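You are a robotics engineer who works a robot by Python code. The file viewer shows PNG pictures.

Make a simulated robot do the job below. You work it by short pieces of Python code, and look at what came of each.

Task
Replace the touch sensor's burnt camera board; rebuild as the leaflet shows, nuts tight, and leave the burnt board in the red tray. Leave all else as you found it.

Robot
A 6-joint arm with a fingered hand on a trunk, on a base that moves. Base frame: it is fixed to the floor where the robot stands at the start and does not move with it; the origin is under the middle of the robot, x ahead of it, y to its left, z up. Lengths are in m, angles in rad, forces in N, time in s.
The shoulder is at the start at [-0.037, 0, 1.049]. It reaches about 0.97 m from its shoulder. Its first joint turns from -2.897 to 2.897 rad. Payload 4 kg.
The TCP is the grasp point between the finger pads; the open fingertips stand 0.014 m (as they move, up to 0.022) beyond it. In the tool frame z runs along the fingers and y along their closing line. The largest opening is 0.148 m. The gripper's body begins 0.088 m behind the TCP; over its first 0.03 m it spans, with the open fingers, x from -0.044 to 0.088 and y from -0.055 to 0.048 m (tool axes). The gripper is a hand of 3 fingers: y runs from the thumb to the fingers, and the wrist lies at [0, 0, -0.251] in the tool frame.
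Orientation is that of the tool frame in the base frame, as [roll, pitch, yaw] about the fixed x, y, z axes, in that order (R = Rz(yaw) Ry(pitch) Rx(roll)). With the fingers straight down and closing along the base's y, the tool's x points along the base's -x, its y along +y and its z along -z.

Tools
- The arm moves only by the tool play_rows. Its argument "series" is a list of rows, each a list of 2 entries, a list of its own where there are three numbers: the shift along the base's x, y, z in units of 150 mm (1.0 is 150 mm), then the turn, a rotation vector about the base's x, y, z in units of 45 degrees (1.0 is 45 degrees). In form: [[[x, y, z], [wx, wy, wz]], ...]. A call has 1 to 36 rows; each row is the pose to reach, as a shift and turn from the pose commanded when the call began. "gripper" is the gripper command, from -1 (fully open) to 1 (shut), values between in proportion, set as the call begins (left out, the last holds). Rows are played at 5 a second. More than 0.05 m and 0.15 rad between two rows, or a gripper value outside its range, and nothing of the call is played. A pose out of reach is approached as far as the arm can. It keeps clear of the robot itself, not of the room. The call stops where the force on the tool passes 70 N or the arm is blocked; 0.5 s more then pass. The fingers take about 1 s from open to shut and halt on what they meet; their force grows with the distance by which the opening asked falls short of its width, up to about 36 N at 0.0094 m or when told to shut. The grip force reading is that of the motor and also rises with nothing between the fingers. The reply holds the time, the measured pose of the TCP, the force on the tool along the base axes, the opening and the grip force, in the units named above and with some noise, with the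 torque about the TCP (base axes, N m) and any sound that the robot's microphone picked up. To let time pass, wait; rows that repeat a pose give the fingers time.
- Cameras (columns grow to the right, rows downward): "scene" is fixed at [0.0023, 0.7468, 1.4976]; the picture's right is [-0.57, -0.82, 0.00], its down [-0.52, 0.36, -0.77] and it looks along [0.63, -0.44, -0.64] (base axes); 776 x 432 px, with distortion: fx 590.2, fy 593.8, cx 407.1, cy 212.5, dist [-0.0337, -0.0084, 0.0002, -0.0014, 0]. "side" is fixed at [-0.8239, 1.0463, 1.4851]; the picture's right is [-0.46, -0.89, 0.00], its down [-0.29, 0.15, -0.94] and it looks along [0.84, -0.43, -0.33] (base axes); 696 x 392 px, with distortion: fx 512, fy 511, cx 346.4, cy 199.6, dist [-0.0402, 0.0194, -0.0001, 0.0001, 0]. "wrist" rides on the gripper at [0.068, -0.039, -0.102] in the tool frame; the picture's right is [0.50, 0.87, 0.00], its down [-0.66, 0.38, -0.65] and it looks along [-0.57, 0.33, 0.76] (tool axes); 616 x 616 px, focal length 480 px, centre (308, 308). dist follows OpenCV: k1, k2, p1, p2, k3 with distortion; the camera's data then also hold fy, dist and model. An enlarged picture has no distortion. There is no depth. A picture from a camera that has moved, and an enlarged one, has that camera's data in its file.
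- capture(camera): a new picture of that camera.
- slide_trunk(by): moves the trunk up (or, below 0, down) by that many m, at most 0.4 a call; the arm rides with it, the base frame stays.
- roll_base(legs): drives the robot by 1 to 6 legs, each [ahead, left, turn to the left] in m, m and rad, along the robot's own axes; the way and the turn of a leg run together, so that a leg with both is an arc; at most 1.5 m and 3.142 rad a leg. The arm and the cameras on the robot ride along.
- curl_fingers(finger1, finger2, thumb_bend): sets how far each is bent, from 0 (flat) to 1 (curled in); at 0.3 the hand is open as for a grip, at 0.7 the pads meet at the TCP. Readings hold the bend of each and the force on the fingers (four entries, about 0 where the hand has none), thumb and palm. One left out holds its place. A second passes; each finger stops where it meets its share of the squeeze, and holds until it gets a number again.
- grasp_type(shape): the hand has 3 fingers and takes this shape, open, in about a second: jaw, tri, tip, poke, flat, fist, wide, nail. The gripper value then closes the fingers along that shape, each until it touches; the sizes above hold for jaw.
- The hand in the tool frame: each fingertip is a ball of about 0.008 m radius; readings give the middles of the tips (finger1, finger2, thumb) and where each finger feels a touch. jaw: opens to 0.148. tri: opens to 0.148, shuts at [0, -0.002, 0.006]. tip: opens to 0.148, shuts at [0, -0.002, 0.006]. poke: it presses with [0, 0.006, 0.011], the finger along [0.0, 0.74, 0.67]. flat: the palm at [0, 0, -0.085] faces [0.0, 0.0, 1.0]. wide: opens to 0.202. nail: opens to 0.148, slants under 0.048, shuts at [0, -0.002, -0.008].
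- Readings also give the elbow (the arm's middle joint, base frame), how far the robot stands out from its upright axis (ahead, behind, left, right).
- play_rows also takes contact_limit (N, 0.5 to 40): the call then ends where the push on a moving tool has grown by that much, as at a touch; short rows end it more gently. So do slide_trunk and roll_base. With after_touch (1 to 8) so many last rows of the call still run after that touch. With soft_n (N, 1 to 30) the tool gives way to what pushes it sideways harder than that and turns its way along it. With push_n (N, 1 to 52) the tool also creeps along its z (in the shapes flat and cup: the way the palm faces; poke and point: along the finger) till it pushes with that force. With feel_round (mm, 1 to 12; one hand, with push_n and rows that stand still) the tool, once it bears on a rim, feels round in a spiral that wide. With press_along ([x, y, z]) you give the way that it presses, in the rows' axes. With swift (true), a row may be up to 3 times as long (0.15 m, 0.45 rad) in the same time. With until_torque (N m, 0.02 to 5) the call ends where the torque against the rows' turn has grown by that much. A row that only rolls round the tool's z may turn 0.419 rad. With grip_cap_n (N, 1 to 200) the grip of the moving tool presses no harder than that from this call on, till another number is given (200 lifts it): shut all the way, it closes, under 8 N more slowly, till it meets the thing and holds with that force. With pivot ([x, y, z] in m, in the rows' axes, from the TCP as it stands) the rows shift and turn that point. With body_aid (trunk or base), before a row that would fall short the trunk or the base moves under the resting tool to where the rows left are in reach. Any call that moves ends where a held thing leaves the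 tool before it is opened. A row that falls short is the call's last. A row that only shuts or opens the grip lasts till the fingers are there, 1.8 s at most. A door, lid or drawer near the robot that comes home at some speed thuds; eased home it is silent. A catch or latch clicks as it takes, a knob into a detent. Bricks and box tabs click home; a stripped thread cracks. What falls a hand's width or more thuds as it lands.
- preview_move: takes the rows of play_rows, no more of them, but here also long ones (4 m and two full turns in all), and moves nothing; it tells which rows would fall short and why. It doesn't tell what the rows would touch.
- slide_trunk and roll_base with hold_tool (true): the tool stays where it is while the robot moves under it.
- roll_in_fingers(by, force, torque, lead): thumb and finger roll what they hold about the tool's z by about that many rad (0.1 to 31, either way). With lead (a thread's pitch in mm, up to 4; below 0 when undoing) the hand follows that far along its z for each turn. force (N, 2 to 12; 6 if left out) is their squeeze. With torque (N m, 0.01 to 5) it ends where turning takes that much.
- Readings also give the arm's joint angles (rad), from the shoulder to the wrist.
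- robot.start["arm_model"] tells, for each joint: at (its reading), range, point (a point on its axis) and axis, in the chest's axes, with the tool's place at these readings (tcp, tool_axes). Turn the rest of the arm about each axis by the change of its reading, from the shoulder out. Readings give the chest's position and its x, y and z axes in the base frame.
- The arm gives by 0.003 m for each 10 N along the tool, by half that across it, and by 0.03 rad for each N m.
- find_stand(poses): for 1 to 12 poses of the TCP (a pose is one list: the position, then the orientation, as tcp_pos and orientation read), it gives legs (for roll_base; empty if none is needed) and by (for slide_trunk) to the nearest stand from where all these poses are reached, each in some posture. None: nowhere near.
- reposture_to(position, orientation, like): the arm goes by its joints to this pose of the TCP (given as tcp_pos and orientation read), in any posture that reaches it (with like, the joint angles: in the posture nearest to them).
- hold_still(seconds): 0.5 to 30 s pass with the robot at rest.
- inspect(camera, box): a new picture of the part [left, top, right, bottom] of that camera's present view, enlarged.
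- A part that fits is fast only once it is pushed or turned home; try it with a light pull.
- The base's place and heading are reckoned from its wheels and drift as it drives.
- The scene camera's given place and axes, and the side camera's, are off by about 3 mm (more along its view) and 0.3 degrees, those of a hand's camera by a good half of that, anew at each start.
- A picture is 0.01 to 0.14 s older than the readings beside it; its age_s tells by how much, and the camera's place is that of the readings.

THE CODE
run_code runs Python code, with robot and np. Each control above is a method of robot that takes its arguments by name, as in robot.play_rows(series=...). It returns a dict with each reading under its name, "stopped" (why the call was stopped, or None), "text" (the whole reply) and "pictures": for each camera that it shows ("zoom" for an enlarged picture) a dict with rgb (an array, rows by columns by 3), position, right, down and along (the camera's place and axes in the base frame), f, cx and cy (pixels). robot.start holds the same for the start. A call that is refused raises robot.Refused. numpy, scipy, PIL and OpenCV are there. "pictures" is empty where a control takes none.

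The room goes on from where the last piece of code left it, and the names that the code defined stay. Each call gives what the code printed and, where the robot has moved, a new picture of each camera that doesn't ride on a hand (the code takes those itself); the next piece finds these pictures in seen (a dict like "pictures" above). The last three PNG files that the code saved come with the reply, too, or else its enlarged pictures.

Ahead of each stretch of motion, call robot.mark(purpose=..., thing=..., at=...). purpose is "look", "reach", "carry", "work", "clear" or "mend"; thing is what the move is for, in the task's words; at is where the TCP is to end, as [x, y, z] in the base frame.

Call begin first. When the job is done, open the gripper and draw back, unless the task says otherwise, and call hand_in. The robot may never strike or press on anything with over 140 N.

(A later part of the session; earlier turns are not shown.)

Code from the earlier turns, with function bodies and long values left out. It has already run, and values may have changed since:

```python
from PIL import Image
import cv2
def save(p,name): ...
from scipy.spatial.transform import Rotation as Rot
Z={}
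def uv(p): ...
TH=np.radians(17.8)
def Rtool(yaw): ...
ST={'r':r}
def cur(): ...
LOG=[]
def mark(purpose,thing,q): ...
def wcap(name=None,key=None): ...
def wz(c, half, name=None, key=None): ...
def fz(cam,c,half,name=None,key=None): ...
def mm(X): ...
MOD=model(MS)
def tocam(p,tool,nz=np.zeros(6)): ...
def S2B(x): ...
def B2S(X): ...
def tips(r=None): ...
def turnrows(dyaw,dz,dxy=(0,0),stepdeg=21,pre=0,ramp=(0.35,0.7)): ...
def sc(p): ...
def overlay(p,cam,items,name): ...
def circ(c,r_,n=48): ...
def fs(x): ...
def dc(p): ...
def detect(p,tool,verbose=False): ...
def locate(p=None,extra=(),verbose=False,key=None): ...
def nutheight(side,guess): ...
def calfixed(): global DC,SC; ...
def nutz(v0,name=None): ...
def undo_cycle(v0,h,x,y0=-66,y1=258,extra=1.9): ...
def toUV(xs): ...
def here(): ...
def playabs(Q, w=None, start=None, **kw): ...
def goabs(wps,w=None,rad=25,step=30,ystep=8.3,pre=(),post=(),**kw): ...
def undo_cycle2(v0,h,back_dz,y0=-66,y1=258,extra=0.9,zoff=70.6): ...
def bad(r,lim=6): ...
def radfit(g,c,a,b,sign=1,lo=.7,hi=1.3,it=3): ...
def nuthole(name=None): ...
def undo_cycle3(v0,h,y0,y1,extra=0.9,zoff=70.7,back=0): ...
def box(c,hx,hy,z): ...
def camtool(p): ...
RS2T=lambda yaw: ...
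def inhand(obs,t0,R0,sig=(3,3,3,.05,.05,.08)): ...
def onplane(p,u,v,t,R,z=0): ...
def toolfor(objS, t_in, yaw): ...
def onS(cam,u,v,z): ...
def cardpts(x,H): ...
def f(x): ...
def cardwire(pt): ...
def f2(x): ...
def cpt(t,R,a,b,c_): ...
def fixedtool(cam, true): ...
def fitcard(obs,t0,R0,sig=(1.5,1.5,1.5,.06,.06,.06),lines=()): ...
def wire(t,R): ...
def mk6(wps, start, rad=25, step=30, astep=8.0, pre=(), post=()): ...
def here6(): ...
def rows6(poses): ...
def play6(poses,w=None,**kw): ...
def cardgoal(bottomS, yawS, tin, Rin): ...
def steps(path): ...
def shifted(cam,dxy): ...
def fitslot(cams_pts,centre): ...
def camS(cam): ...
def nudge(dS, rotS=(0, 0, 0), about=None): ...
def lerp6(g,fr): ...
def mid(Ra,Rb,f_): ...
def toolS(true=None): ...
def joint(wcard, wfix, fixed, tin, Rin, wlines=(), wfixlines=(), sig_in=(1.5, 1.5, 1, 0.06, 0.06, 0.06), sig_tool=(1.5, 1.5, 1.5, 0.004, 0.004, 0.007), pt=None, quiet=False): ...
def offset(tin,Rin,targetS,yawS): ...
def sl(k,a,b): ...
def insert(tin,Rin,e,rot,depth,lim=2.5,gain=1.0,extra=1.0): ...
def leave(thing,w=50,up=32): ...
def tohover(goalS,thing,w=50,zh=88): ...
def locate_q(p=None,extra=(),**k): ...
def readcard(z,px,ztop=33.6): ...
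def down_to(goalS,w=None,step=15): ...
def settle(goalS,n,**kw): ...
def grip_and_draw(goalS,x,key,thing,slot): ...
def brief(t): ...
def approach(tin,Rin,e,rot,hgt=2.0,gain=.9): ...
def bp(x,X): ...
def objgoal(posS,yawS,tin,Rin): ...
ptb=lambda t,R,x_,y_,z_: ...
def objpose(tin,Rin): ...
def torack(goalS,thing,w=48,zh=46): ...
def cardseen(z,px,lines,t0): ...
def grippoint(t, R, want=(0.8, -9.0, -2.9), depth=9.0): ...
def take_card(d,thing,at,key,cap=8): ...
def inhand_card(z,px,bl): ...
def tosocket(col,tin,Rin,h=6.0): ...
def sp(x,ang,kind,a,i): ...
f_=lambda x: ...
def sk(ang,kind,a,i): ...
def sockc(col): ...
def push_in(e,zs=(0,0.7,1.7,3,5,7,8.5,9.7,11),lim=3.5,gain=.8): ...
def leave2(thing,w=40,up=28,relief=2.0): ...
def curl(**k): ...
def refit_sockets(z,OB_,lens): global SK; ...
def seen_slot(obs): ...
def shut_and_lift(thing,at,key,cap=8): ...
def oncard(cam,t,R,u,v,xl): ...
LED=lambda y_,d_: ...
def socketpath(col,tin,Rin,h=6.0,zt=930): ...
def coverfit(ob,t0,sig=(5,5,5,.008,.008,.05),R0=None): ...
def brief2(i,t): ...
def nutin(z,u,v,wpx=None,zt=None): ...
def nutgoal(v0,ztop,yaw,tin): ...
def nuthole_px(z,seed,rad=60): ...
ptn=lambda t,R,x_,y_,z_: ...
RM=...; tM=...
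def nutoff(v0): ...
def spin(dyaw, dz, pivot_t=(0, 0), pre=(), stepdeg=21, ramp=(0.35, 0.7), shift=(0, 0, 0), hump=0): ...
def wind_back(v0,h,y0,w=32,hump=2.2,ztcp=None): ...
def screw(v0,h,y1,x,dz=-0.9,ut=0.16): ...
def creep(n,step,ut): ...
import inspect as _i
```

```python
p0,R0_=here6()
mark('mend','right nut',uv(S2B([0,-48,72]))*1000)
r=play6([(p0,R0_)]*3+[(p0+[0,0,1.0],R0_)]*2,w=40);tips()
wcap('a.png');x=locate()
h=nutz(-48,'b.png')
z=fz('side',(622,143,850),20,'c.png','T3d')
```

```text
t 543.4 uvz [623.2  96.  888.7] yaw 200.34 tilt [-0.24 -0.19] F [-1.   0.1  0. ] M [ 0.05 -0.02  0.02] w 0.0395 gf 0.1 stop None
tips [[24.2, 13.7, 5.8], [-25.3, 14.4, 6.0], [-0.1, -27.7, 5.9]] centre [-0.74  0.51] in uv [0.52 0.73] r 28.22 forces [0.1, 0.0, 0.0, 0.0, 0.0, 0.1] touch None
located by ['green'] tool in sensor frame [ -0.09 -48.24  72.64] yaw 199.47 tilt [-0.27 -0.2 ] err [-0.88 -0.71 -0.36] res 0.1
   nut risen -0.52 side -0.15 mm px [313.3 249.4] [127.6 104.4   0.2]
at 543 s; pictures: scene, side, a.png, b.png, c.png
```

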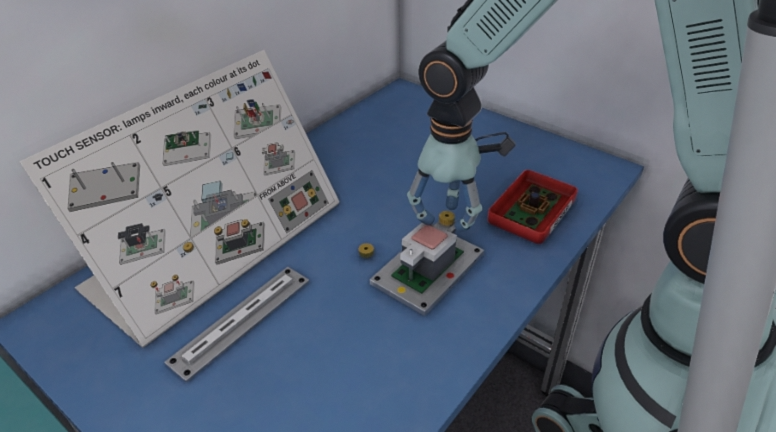

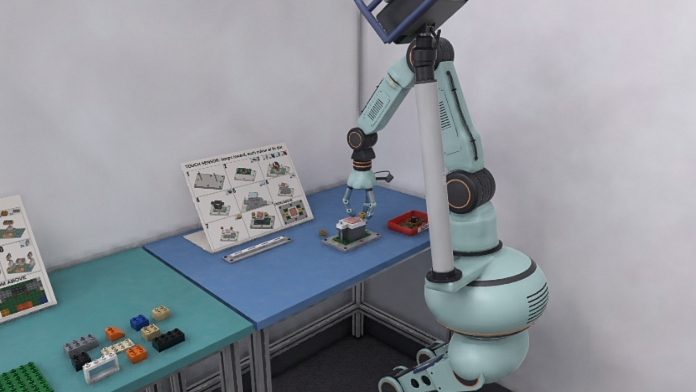

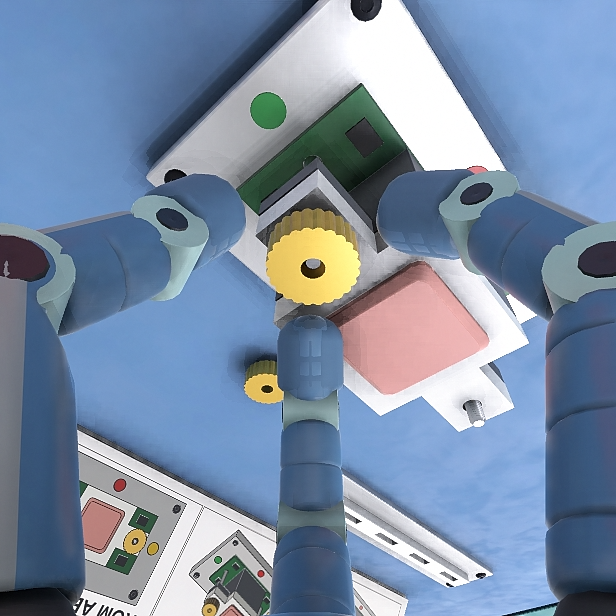

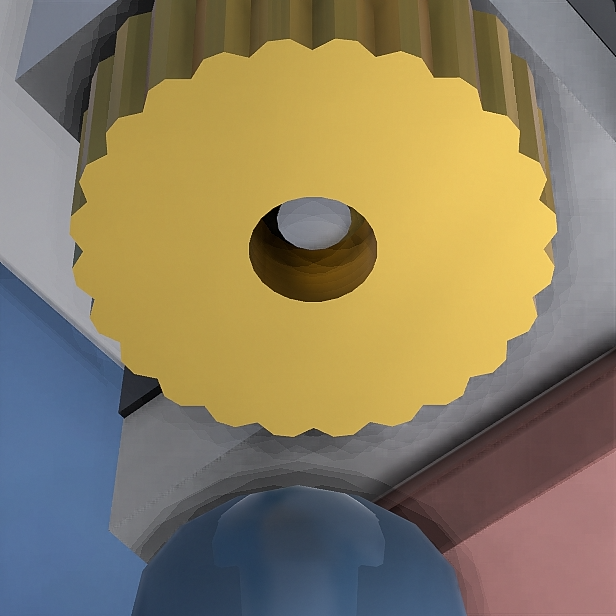

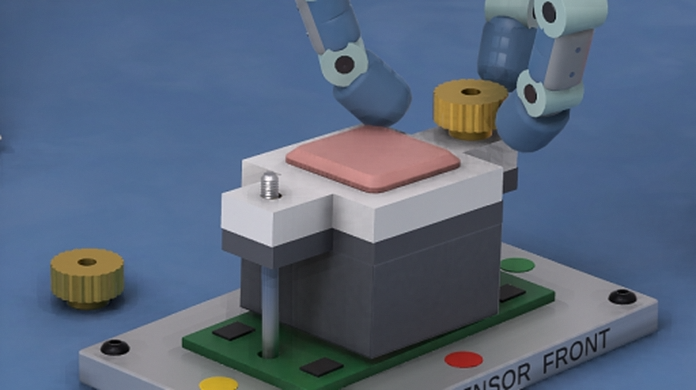

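```python
import re,ast
def parse(l):
    d={}
    for ln in l.split('\n'):
        if ':' in ln:
            k,v=ln.split(':',1)
            try: d[k]=ast.literal_eval(v.strip())
            except Exception: d[k]=v.strip()
        else: d.setdefault('x',[]).append(ln)
    return d
for i,l in enumerate(LOG):
    d=parse(l)
    if 'moment' in d and (d['t']<110 or d['t']>495):
        R=Rot.from_euler('xyz',d['orientation']).as_matrix();yaw=(np.degrees(np.arctan2(R[1,0],R[0,0])-TH)+80)%360-80
        print(i,d['t'],B2S(np.array(d['tcp_pos'])).round(1),'yaw %.0f'%yaw,'Mz',d['moment'][2],'Fz',d['contact_force'][2],'w',d['gripper_width'],'gf',d['gripper_force'],d['shape'],[d['finger forces'][k] for k in (0,1,4)],(np.array(d['fingertips'])*1000).round(0).tolist(),[ (k,v) for k,v in d.items() if k.startswith(('stop','sound','roll','x','heard'))])
```

```text
0 4.7 [ -2.8 -47.5  97.8] yaw 180 Mz -0.03 Fz -0.6 w 0.0718 gf 0.0 tip [0.0, 0.0, 0.0] [[34.0, 19.0, 6.0], [-33.0, 19.0, 5.0], [0.0, -49.0, 6.0]] []
1 6.4 [ -3.2 -48.9  75.1] yaw 180 Mz 0.05 Fz 0.2 w 0.0303 gf 0.2 tip [0.0, 0.3, 0.1] [[20.0, 12.0, 6.0], [-20.0, 12.0, 6.0], [-0.0, -22.0, 6.0]] []
2 24.2 [ -0.5 -46.4  72.8] yaw -66 Mz -0.03 Fz 0.4 w 0.0321 gf 0.0 tip [0.1, 0.1, 0.1] [[21.0, 12.0, 6.0], [-20.0, 12.0, 6.0], [-0.0, -22.0, 6.0]] []
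3 25.4 [ -0.8 -47.4  72.1] yaw -66 Mz -0.02 Fz 0.1 w 0.0204 gf 9.9 tip [7.7, 7.2, 9.2] [[15.0, 11.0, 5.0], [-15.0, 9.0, 4.0], [-0.0, -17.0, 5.0]] []
4 29.6 [  0.2 -48.6  77.5] yaw 258 Mz -0.01 Fz 5.2 w 0.0172 gf 13.9 tip [11.2, 12.1, 12.1] [[14.0, 5.0, 4.0], [-14.0, 4.0, 4.0], [-0.0, -10.0, 3.0]] []
5 35.2 [ -0.4 -47.6  76. ] yaw -66 Mz 0.01 Fz -0.1 w 0.0315 gf 0.1 tip [0.0, 0.1, 0.0] [[21.0, 12.0, 6.0], [-21.0, 12.0, 6.0], [0.0, -24.0, 6.0]] []
6 36.4 [  0.6 -46.5  71.3] yaw -66 Mz -0.01 Fz -0.4 w 0.0253 gf 5.7 tip [5.1, 3.6, 3.9] [[16.0, 10.0, 4.0], [-16.0, 9.0, 4.0], [-0.0, -17.0, 5.0]] []
7 40.4 [ -0.2 -46.8  72.2] yaw 258 Mz -0.02 Fz -0.6 w 0.0239 gf 6.4 tip [5.2, 3.4, 4.7] [[16.0, 10.0, 5.0], [-14.0, 9.0, 5.0], [-0.0, -17.0, 5.0]] []
8 44.8 [ -0.1 -46.1  73.7] yaw -66 Mz -0.02 Fz -0.7 w 0.028 gf 0.0 tip [0.0, 0.1, 0.0] [[18.0, 10.0, 5.0], [-16.0, 10.0, 5.0], [0.0, -20.0, 5.0]] []
9 49.8 [  0.  -46.   74.2] yaw 258 Mz -0.03 Fz 0.6 w 0.0225 gf 8.8 tip [8.1, 7.4, 5.9] [[16.0, 9.0, 6.0], [-15.0, 8.0, 5.0], [-0.0, -16.0, 5.0]] []
10 54.5 [  0.4 -47.3  73.6] yaw -66 Mz 0.01 Fz 0.0 w 0.0275 gf 0.0 tip [0.0, 0.1, 0.0] [[18.0, 12.0, 6.0], [-19.0, 10.0, 7.0], [-1.0, -22.0, 6.0]] []
11 59.7 [  0.7 -47.3  75. ] yaw 258 Mz 0.02 Fz -2.5 w 0.0217 gf 7.0 tip [5.1, 5.5, 5.1] [[16.0, 9.0, 5.0], [-15.0, 9.0, 7.0], [-0.0, -18.0, 6.0]] []
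12 64.3 [  0.9 -47.6  75.2] yaw -66 Mz -0.01 Fz 0.7 w 0.0283 gf 0.0 tip [0.0, 0.0, 0.1] [[19.0, 10.0, 6.0], [-18.0, 12.0, 6.0], [-0.0, -22.0, 6.0]] []
13 69.3 [  0.7 -45.9  77.2] yaw 258 Mz 0.03 Fz -0.4 w 0.0238 gf 7.2 tip [6.0, 5.3, 5.7] [[16.0, 8.0, 5.0], [-16.0, 9.0, 5.0], [1.0, -18.0, 5.0]] []
14 74.1 [102.2 -64.7  11.7] yaw 120 Mz 0.0 Fz -0.7 w 0.0229 gf 6.8 tip [5.1, 6.3, 4.8] [[16.0, 8.0, 5.0], [-17.0, 10.0, 6.0], [-0.0, -17.0, 5.0]] []
15 76.1 [100.2 -66.1   2.8] yaw 120 Mz -0.02 Fz 0.6 w 0.0233 gf 7.3 tip [5.8, 6.9, 4.8] [[15.0, 9.0, 4.0], [-17.0, 10.0, 5.0], [-0.0, -17.0, 5.0]] [('stopped in row 7', "the force on the tool changed by as much as was asked; the commanded pose now lies on the row's line, as far along as the tool got")]
16 81.8 [-0.3 46.7 72.5] yaw -31 Mz -0.02 Fz -0.2 w 0.0301 gf 0.1 tip [0.0, 0.0, 0.0] [[21.0, 11.0, 6.0], [-20.0, 11.0, 6.0], [-1.0, -23.0, 6.0]] []
17 82.9 [ 0.5 48.9 70.5] yaw -30 Mz -0.04 Fz 0.4 w 0.02 gf 7.6 tip [7.6, 5.9, 5.6] [[13.0, 9.0, 6.0], [-15.0, 7.0, 5.0], [-0.0, -15.0, 5.0]] []
18 86.8 [-2.1 50.8 71.5] yaw 258 Mz -0.31 Fz -0.3 w 0.0187 gf 7.8 tip [16.1, 5.3, 13.6] [[5.0, 15.0, 4.0], [-14.0, 6.0, 4.0], [0.0, -19.0, 7.0]] []
19 92.2 [-0.6 48.8 71.8] yaw -30 Mz 0.0 Fz 0.6 w 0.0285 gf 0.0 tip [0.0, 0.0, 0.0] [[18.0, 12.0, 5.0], [-18.0, 11.0, 6.0], [-0.0, -22.0, 6.0]] []
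20 94.0 [-0.2 50.4 70.8] yaw -30 Mz 0.01 Fz -0.8 w 0.0208 gf 15.1 tip [14.5, 11.9, 12.8] [[15.0, 9.0, 5.0], [-14.0, 7.0, 4.0], [0.0, -14.0, 4.0]] []
21 95.9 [-3.  47.8 69.2] yaw 25 Mz -0.05 Fz -0.5 w 0.0206 gf 22.0 tip [22.5, 21.4, 21.2] [[18.0, 5.0, 4.0], [-8.0, 8.0, 4.0], [1.0, -12.0, 3.0]] []
22 100.2 [ 3.6 51.2 72.6] yaw 258 Mz -0.01 Fz -3.3 w 0.0207 gf 0.1 tip [6.2, 9.3, 8.1] [[20.0, 6.0, 5.0], [-10.0, 8.0, 5.0], [1.0, -12.0, 3.0]] []
23 105.6 [-1.7 48.3 77.5] yaw -62 Mz 0.06 Fz 8.9 w 0.0261 gf 0.0 tip [0.0, 6.1, 6.9] [[18.0, 7.0, 4.0], [-11.0, 9.0, 3.0], [-0.0, -13.0, 2.0]] []
180 495.8 [  0.3 -48.6  74.7] yaw 258 Mz -0.03 Fz -0.1 w 0.0303 gf 0.0 tip [0.0, 0.0, 0.1] [[21.0, 12.0, 6.0], [-21.0, 11.0, 6.0], [-0.0, -24.0, 6.0]] []
181 500.7 [ -0.4 -47.1  71.7] yaw -66 Mz 0.02 Fz 0.2 w 0.0217 gf 7.7 tip [6.9, 5.3, 6.0] [[15.0, 8.0, 6.0], [-16.0, 8.0, 6.0], [-0.0, -17.0, 5.0]] []
182 505.7 [  0.6 -46.7  73.9] yaw 258 Mz 0.03 Fz -0.2 w 0.032 gf 0.0 tip [0.0, 0.1, 0.0] [[20.0, 10.0, 6.0], [-22.0, 11.0, 6.0], [0.0, -24.0, 6.0]] []
183 510.9 [ -0.4 -47.4  73.4] yaw -66 Mz 0.01 Fz -0.1 w 0.0238 gf 5.2 tip [3.3, 3.8, 2.8] [[16.0, 9.0, 5.0], [-16.0, 9.0, 6.0], [1.0, -18.0, 6.0]] []
184 515.9 [ -0.5 -47.5  73.8] yaw 258 Mz 0.01 Fz 0.2 w 0.0313 gf 0.2 tip [0.0, 0.0, 0.0] [[20.0, 12.0, 5.0], [-21.0, 12.0, 6.0], [0.0, -24.0, 7.0]] []
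185 521.5 [  0.2 -48.8  70.7] yaw -22 Mz 0.07 Fz 0.7 w 0.0223 gf 6.9 tip [4.6, 5.4, 5.8] [[16.0, 9.0, 5.0], [-16.0, 9.0, 6.0], [0.0, -18.0, 5.0]] []
186 522.3 [  0.3 -48.4  70.5] yaw -22 Mz 0.03 Fz -0.1 w 0.022 gf 19.8 tip [15.6, 17.1, 17.3] [[15.0, 9.0, 5.0], [-15.0, 10.0, 5.0], [-1.0, -16.0, 5.0]] []
187 525.1 [  0.1 -46.4  72.6] yaw -66 Mz 0.12 Fz -2.5 w 0.0218 gf 20.1 tip [18.5, 13.4, 16.5] [[16.0, 8.0, 5.0], [-15.0, 6.0, 4.0], [-1.0, -16.0, 5.0]] []
188 529.7 [ -0.8 -47.3  73.7] yaw 200 Mz 0.01 Fz 0.1 w 0.0355 gf 0.0 tip [0.1, 0.0, 0.1] [[22.0, 12.0, 6.0], [-22.0, 11.0, 6.0], [0.0, -25.0, 5.0]] []
189 531.2 [ -0.4 -48.1  71.3] yaw 200 Mz 0.06 Fz 0.2 w 0.0192 gf 19.9 tip [17.1, 16.4, 16.3] [[15.0, 10.0, 7.0], [-15.0, 8.0, 6.0], [-0.0, -16.0, 6.0]] []
190 537.2 [ -0.5 -46.7  70.6] yaw 51 Mz 0.32 Fz 0.1 w 0.0186 gf 20.1 tip [19.2, 22.2, 16.8] [[14.0, 8.0, 5.0], [-16.0, 7.0, 6.0], [-0.0, -16.0, 6.0]] [('stopped in row 22', 'the torque grew by the amount asked; the commanded pose is now the measured one')]
191 540.1 [  1.2 -51.1  68.6] yaw 200 Mz -0.07 Fz 0.3 w 0.0145 gf 20.2 tip [17.2, 22.0, 26.1] [[-9.0, 17.0, -2.0], [-8.0, -10.0, -2.0], [-1.0, -14.0, 4.0]] []
192 543.4 [  0.8 -47.5  73. ] yaw 200 Mz 0.02 Fz 0.0 w 0.0395 gf 0.1 tip [0.1, 0.0, 0.0] [[24.0, 14.0, 6.0], [-25.0, 14.0, 6.0], [-0.0, -28.0, 6.0]] []
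at 543 s; pictures: none, as the robot has not moved
```

```python
mark('mend','right nut',uv(S2B([0,-48,71.8]))*1000)
x=wind_back(-48,-0.6,-58,w=33,hump=2.5,ztcp=71.8);tips()
save(ST['w'],'a.png');h=nutz(-48,'b.png')
z=fz('side',(622,143,850),20,'c.png','T4d')
```

```text
t 547.6 uvz [621.4  96.7 885.3] yaw 301.58 tilt [0.26 0.3 ] F [-0.4 -0.3 -0.1] M [ 0.02 -0.03 -0.01] w 0.0329 gf 0.0 stop None
located by ['green', 'blue'] tool in sensor frame [ -0.29 -47.83  70.2 ] yaw -59.10 tilt [0.3  0.28] err [ 0.7  -0.98  0.61] res 0.2
tips [[21.1, 11.8, 5.9], [-21.8, 11.6, 5.3], [-1.2, -25.7, 5.2]] centre [-0.29 -0.86] in uv [0.58 0.7 ] r 24.86 forces [0.1, 0.0, 0.0, 0.1, 0.1, 0.1] touch None
   nut risen -0.76 side -0.17 mm px [312.1 265.2] [129.2 104.8   0.3]
at 548 s; pictures: scene, side, a.png, b.png, c.png
```

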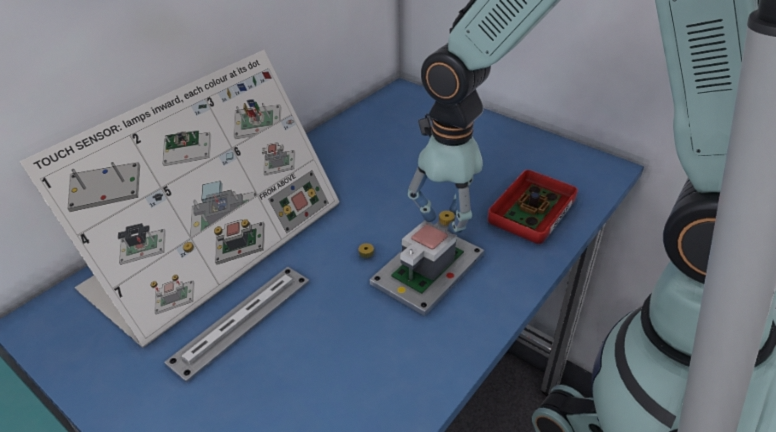

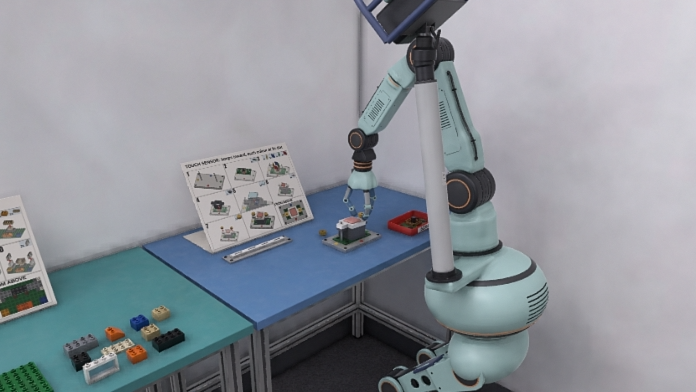

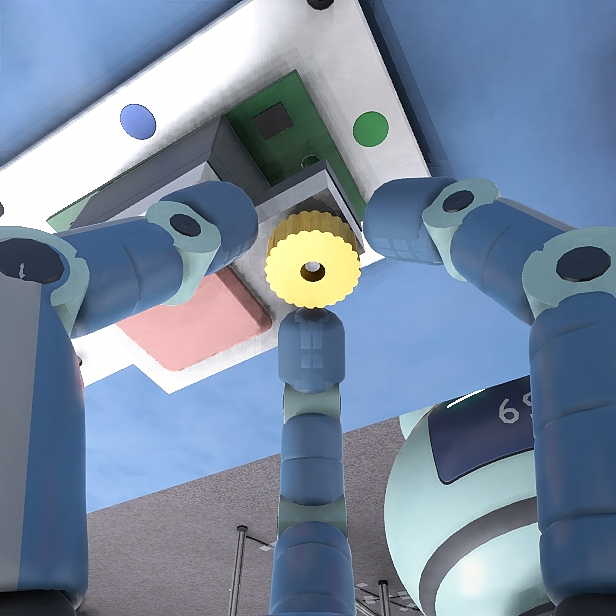

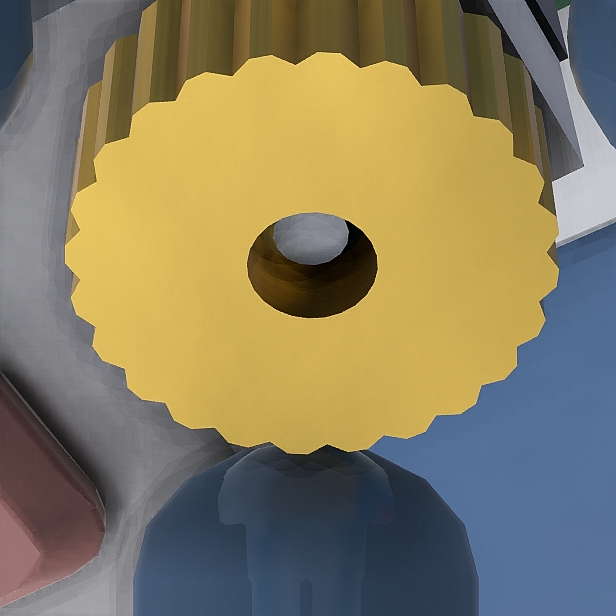

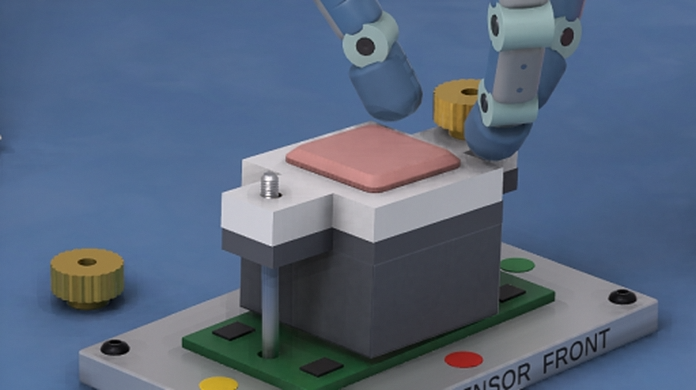

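```python
mark('mend','right nut',uv(S2B([0,-48,70.3]))*1000)
p0,R0_=here6()
r=play6([(p0,R0_)]*6,w=0,grip_cap_n=30);tips()
r=creep(10,-1.8,0.7);tips()
wcap('a.png');x=locate();z=wz((312,280),60,'b.png','nb0')
z=fz('side',(622,143,850),20,'c.png','T5d')
```

```text
t 549.9 uvz [621.8  96.9 884.8] yaw 301.86 tilt [0.32 0.2 ] F [ 0.8  1.1 -0.2] M [-0.03 -0.01 -0.03] w 0.0203 gf 21.1 stop None
    ['mean force: [-0.07, 0.75, -0.03]']
tips [[15.3, 8.7, 5.9], [-15.7, 8.2, 5.2], [-0.1, -16.2, 5.8]] centre [-0.08  1.  ] in uv [-0.89 -0.46] r 17.2 forces [19.8, 17.1, 0.0, 0.1, 19.2, 0.0] touch [[0.0109, 0.0069, 0.0059], [-0.0096, 0.0078, 0.0045], [0.0009, -0.0113, 0.005]]
t 552.2 uvz [622.   97.3 886.1] yaw 319.80 tilt [0.21 0.16] F [-1.1  3.  -0.7] M [-0.03  0.02 -0.05] w 0.0204 gf 29.7 stop None
tips [[15.3, 8.7, 5.9], [-15.7, 8.2, 5.2], [-0.1, -16.2, 5.8]] centre [-0.08  1.  ] in uv [-0.71 -0.71] r 17.2 forces [29.2, 25.3, 0.1, 0.0, 26.3, 0.0] touch [[0.0112, 0.0065, 0.0063], [-0.0097, 0.0071, 0.005], [0.001, -0.012, 0.0045]]
located by ['green', 'blue'] tool in sensor frame [  0.05 -47.21  69.54] yaw -40.96 tilt [0.22 0.13] err [ 0.4  -1.   -0.85] res 0.1
at 552 s; pictures: scene, side, a.png, b.png, c.png
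```

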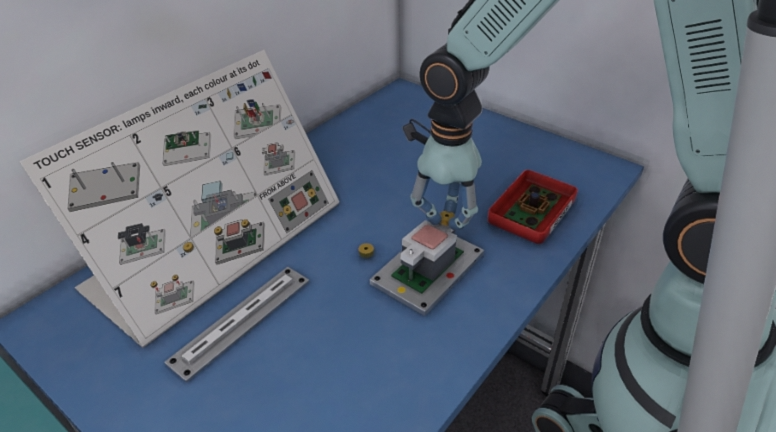

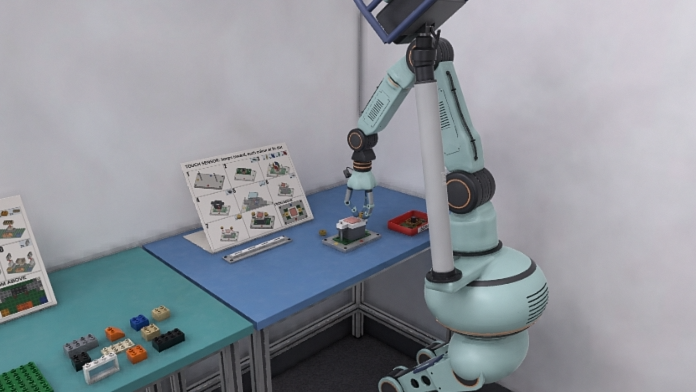

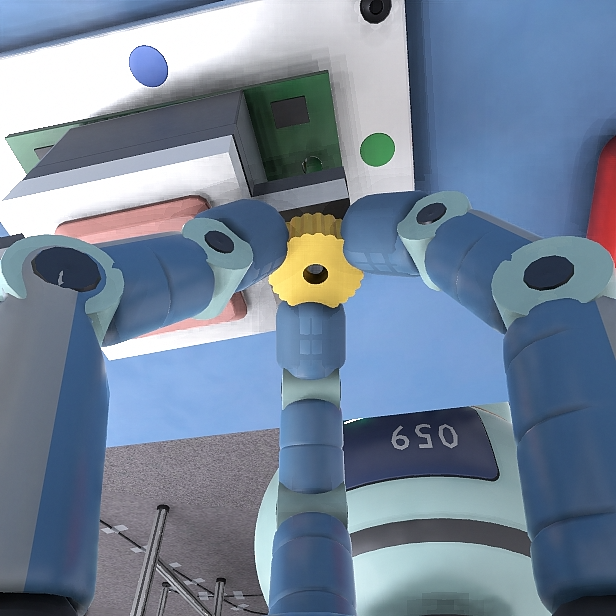

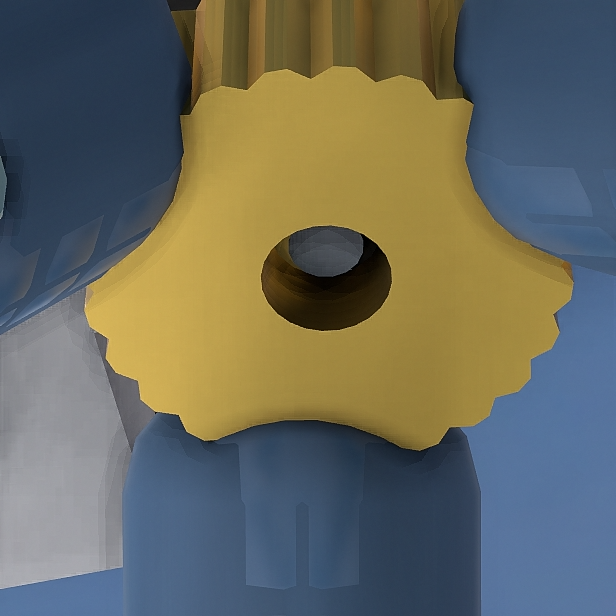

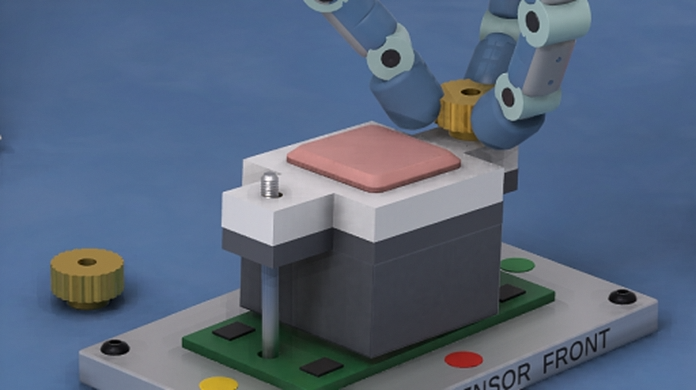

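```python
r=play6(spin(110,0.3,stepdeg=12,pre=(0.5,1),shift=(0,-0.5,0.4)),grip_cap_n=9,until_torque=0.5);tips()
wcap('a.png');x=locate()
z=fz('side',(622,143,850),20,None,'T6d')
ks=[k for k in ('K7d','T1d','T2d','T3d','T5d','T6d') if k in Z];print(ks)
im=np.hstack([cv2.resize(Z[k]['rgb'][150:380,200:400],None,fx=1.5,fy=1.5,interpolation=cv2.INTER_CUBIC) for k in ks])
Image.fromarray(im).save('b.png')
```

```text
t 555.5 uvz [620.8  95.  886.1] yaw 69.98 tilt [-0.41  0.15] F [-0.4 -0.1 -0.1] M [-0.   -0.01 -0.02] w 0.0198 gf 7.7 stop None
tips [[15.8, 8.9, 6.2], [-15.5, 10.2, 4.9], [0.8, -16.8, 6.0]] centre [-0.2   1.01] in uv [ 0.88 -0.54] r 17.84 forces [9.1, 6.9, 0.1, 0.0, 6.5, 0.0] touch [[0.0109, 0.0062, 0.0058], [-0.0098, 0.0076, 0.0057], [0.0004, -0.0123, 0.0061]]
located by [] tool in sensor frame [ -1.64 -48.51  70.39] yaw 69.17 tilt [-0.41  0.15] err [0. 0. 0.] res None
['K7d', 'T1d', 'T2d', 'T3d', 'T5d', 'T6d']
at 555 s; pictures: scene, side, a.png, b.png
```

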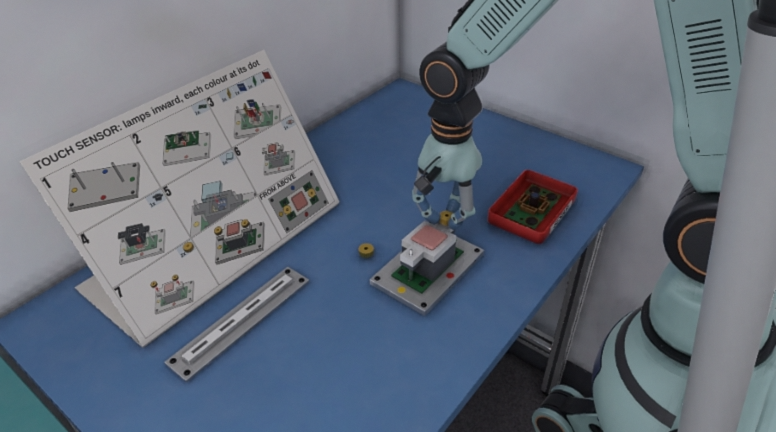

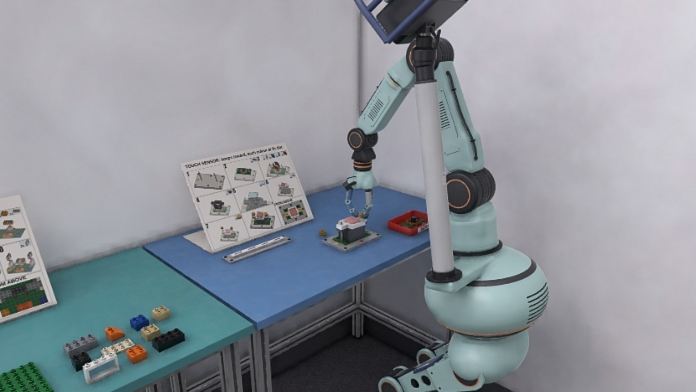

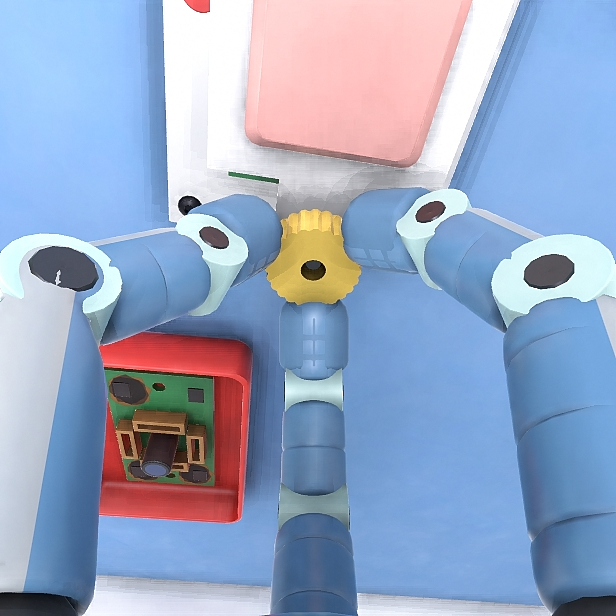

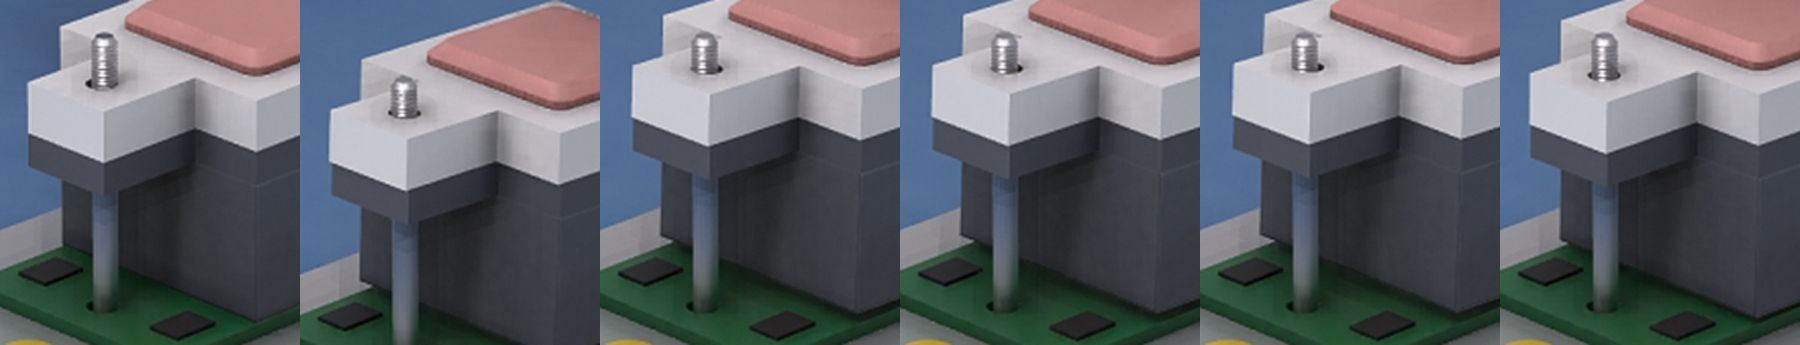

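```python
ST['true']=(S2B([-0.3,-48.,70.2]),ST['true'][1])
r=play6(spin(170,0.47,stepdeg=16),until_torque=0.4);tips()
wcap('a.png');x=locate();h=nutz(-48)
z=fz('side',(622,143,850),20,'c.png','T7d')
ks=[k for k in ('K7d','T5d','T6d','T7d') if k in Z];print(ks)
im=np.hstack([cv2.resize(Z[k]['rgb'][150:380,200:400],None,fx=2,fy=2,interpolation=cv2.INTER_CUBIC) for k in ks])
Image.fromarray(im).save('b.png')
```

```text
t 558.6 uvz [621.8  96.3 887.1] yaw 240.04 tilt [-0.01 -0.32] F [ 1.5  1.2 -0.2] M [ 0.03  0.   -0.02] w 0.0203 gf 7.7 stop None
tips [[14.8, 9.4, 5.9], [-16.3, 10.3, 6.5], [0.8, -16.8, 6.0]] centre [-1.01  1.01] in uv [-0.37  1.37] r 17.9 forces [7.5, 6.3, 0.0, 0.1, 6.2, 0.1] touch [[0.0112, 0.0065, 0.0062], [-0.0111, 0.0066, 0.0055], [0.0011, -0.0122, 0.0063]]
located by ['green', 'scrFR', 'scrBR'] tool in sensor frame [  0.06 -47.83  71.52] yaw 239.44 tilt [ 0.01 -0.35] err [ 0.63 -0.64  0.13] res 0.4
   nut risen 0.40 side -0.20 mm px [312.2 266.1] [128.9 104.2   0.3]
['K7d', 'T5d', 'T6d', 'T7d']
at 559 s; pictures: scene, side, a.png, c.png, b.png
```

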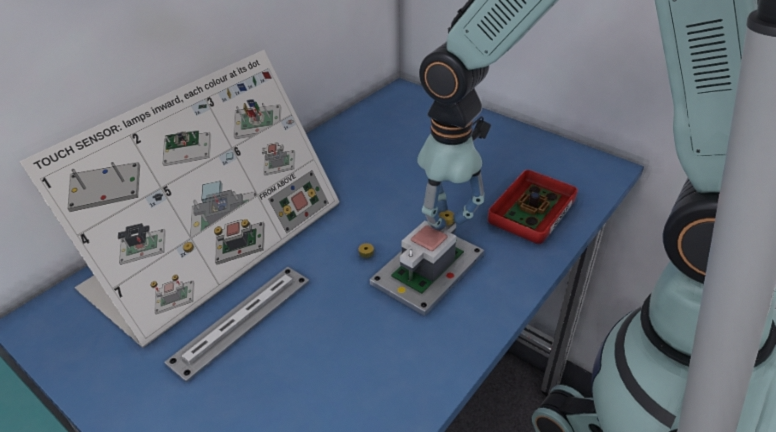

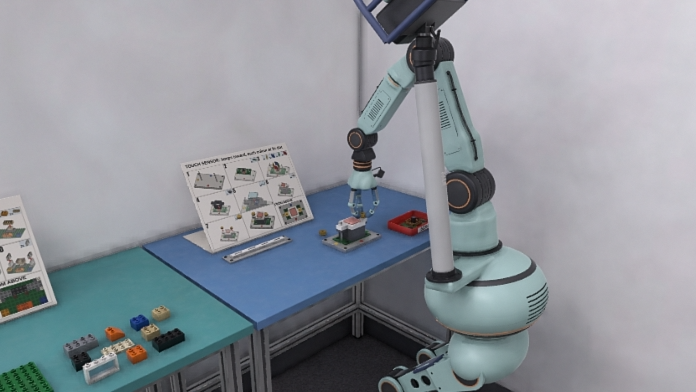

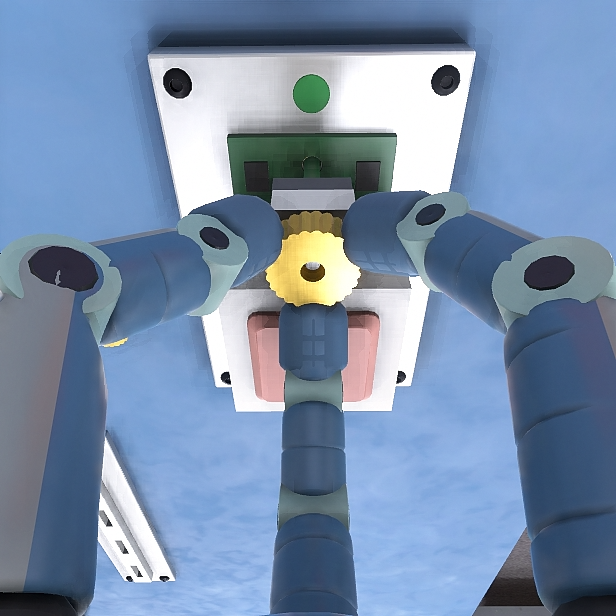

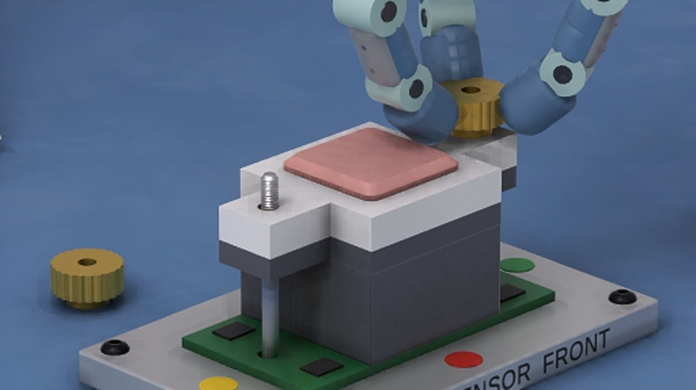

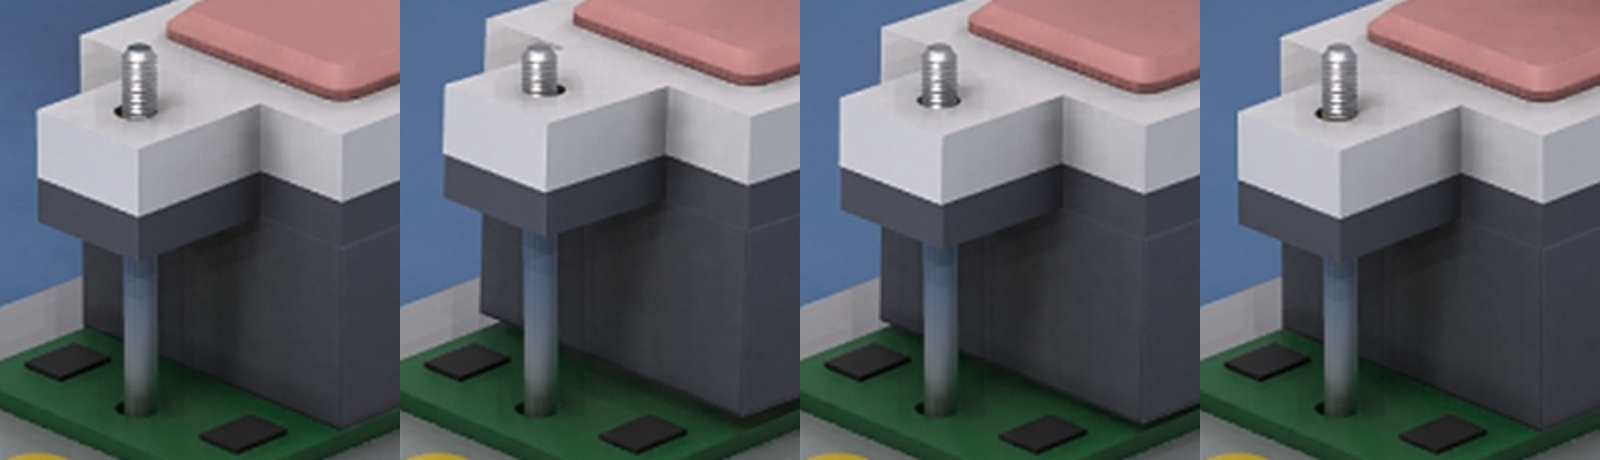

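```python
p0,R0_=here6();mark('clear','right nut',p0+[0,0,26])
r=play6([(p0+[0,0,dz],R0_) for dz in (0,0,0.5,3,11,20,26)],w=42);tips()
assert not bad(r)
g=toUV([104,34.7,26,245]);Rg=Rtool(g[3]);p0,R0_=here6()
mark('reach','left nut',toUV([104,34.7,2.5,245]))
r=play6(mk6([(np.r_[g[:2],p0[2]],Rg),(g[:3],Rg)],(p0,R0_),rad=40,step=26))
wcap('a.png');x=locate();z=wz((308,225),60,'b.png','NL1')
```

```text
t 561.2 uvz [623.7  94.7 915.3] yaw 239.98 tilt [ 0.14 -0.28] F [-0.4 -0.1  0.6] M [ 0.    0.04 -0.01] w 0.0409 gf 0.0 stop None
tips [[24.7, 14.3, 5.8], [-25.1, 15.6, 5.8], [-0.1, -29.3, 5.7]] centre [-0.59 -0.17] in uv [0.44 0.43] r 29.14 forces [0.1, 0.1, 0.0, 0.0, 0.1, 0.1] touch None
t 563.5 uvz [725.3 180.3 843.3] yaw 245.60 tilt [-0.06  0.22] F [-0.2  0.4 -0.5] M [-0.02 -0.02 -0.01] w 0.0409 gf 0.1 stop None
located by ['blue', 'scrBL'] tool in sensor frame [102.78  35.33  26.84] yaw 244.98 tilt [-0.06  0.18] err [-1.37 -0.   -0.75] res 0.3
at 563 s; pictures: scene, side, a.png, b.png
```

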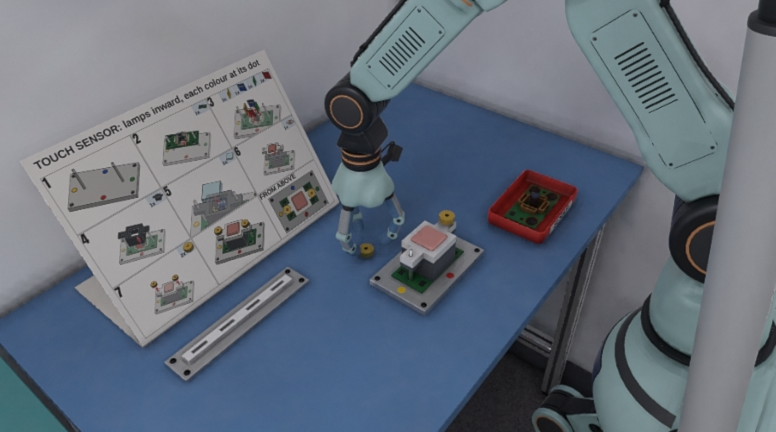

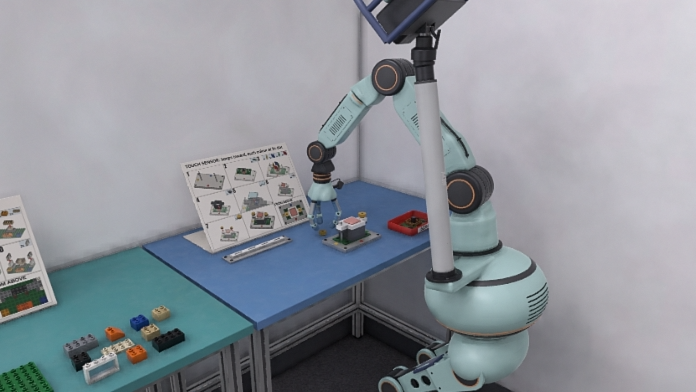

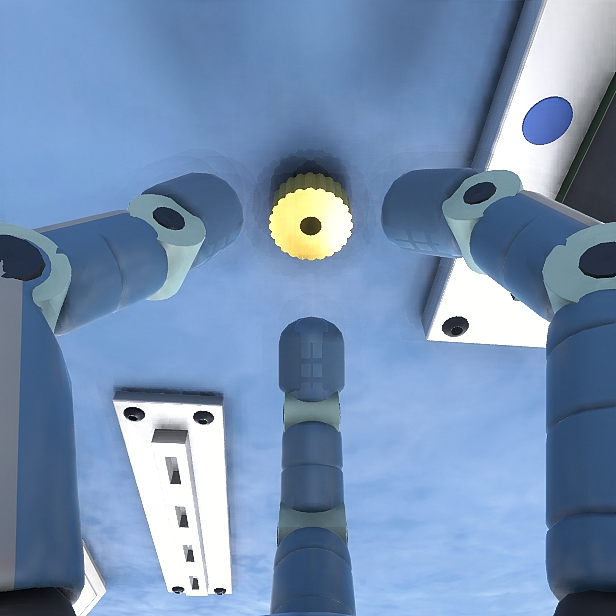

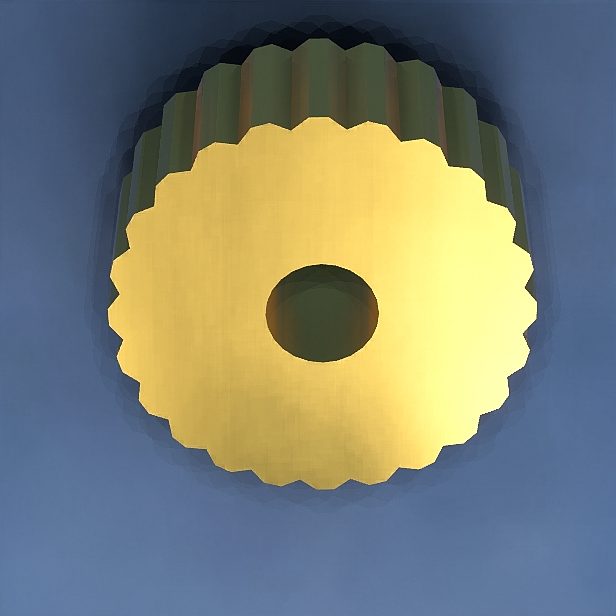

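```python
X=nutin(z,322.3,313,wpx=430,zt=25.0)
tt,RT=toolS();print('nut top in S',(tt+RT@X).round(2))
X2=nutin(z,322.3,313,wpx=430);print((tt+RT@X2).round(2))
print(tM,RM)
```

```text
by size [ 0.9  -1.17 20.73]
by height [-1.31  0.15 25.  ]
nut top in S [103.17  36.66   1.85]
by size [ 0.9  -1.17 20.73]
[103.43  34.08   6.11]
[-2.066   0.369  -0.3756] [[-0.2419 -0.9703  0.    ]
 [-0.9703  0.2419  0.    ]
 [-0.      0.     -1.    ]]
at 563 s; pictures: none, as the robot has not moved
```

```python
mark('reach','left nut',toUV([103.17,36.66,2.2,245]))
g=toUV([103.2,36.9,2.2,245]);Rg=Rtool(g[3]);p0,R0_=here6()
r=play6([(np.r_[p0[:2]+(g[:2]-p0[:2])*a,p0[2]+(g[2]-p0[2])*b],Rg) for a,b in ((.5,.15),(1,.45),(1,.75),(1,.93),(1,1))],w=34);tips()
wcap('a.png');x=locate();z,u,v,sz=nuthole('b.png');X=nutin(z,u,v,zt=x[2]-1.85)
```

```text
t 564.8 uvz [725.9 181.9 817. ] yaw 245.66 tilt [ 0.47 -0.02] F [-0.1  0.1 -0.1] M [ 0.01 -0.    0.01] w 0.0346 gf 0.0 stop None
tips [[21.4, 12.7, 6.1], [-21.9, 12.4, 5.3], [0.2, -24.7, 5.7]] centre [-0.16  0.22] in uv [-0.13  0.24] r 24.92 forces [0.1, 0.1, 0.0, 0.0, 0.0, 0.0] touch None
located by ['scrBL'] tool in sensor frame [102.96  37.11   2.29] yaw 244.98 tilt [ 0.44 -0.  ] err [-1.73  0.17  1.  ] res 0.2
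by height [0.19 0.04 0.44]
at 565 s; pictures: scene, side, a.png, b.png
```

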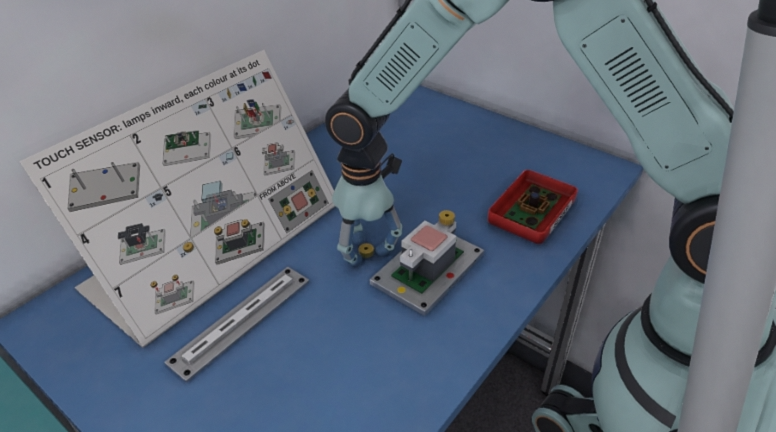

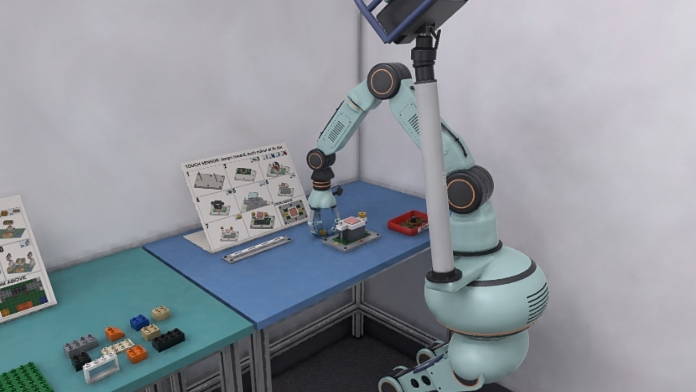

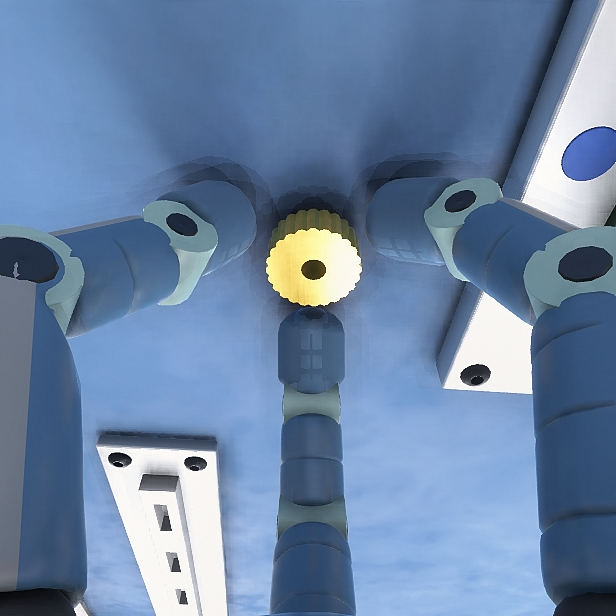

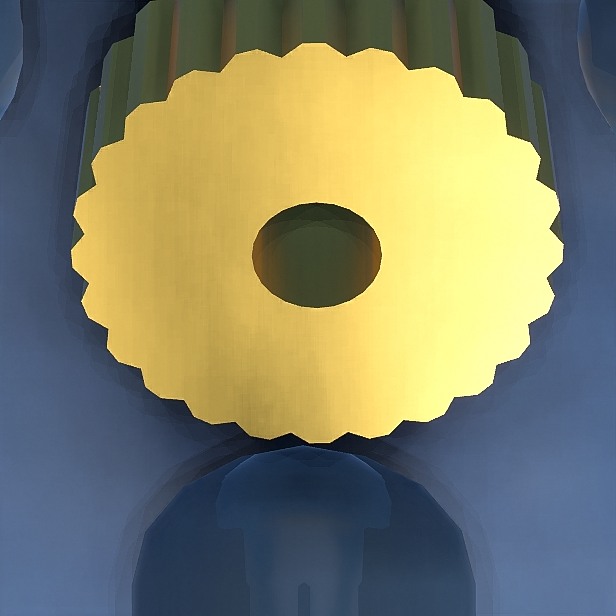

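```python
p0,R0_=here6()
r=play6([(p0,R0_)]*6,w=0,grip_cap_n=7);tips()
wcap('a.png');z,u,v,sz=nuthole('b.png');print(u,v,sz);X=nutin(z,u,v,zt=0.4);Z['NL2']=z
```

```text
t 567.0 uvz [725.9 182.  817.1] yaw 245.66 tilt [ 0.47 -0.02] F [ 0.1 -0.4 -0.5] M [-0.04  0.01  0.  ] w 0.0205 gf 7.3 stop None
    ['mean force: [0.11, -0.26, 0.09]']
tips [[14.8, 8.6, 6.2], [-15.6, 9.6, 6.7], [0.1, -18.6, 6.0]] centre [-0.72 -0.59] in uv [0.83 0.41] r 18.03 forces [6.6, 6.2, 0.0, 0.0, 6.7, 0.1] touch [[0.0111, 0.0055, 0.0062], [-0.0119, 0.0055, 0.0062], [0.0, -0.0126, 0.0064]]
289.1301541551107 269.9479337238862 [129.6 104.2   0.2]
by height [-1.32 -0.76  0.4 ]
at 567 s; pictures: scene, side, a.png, b.png
```

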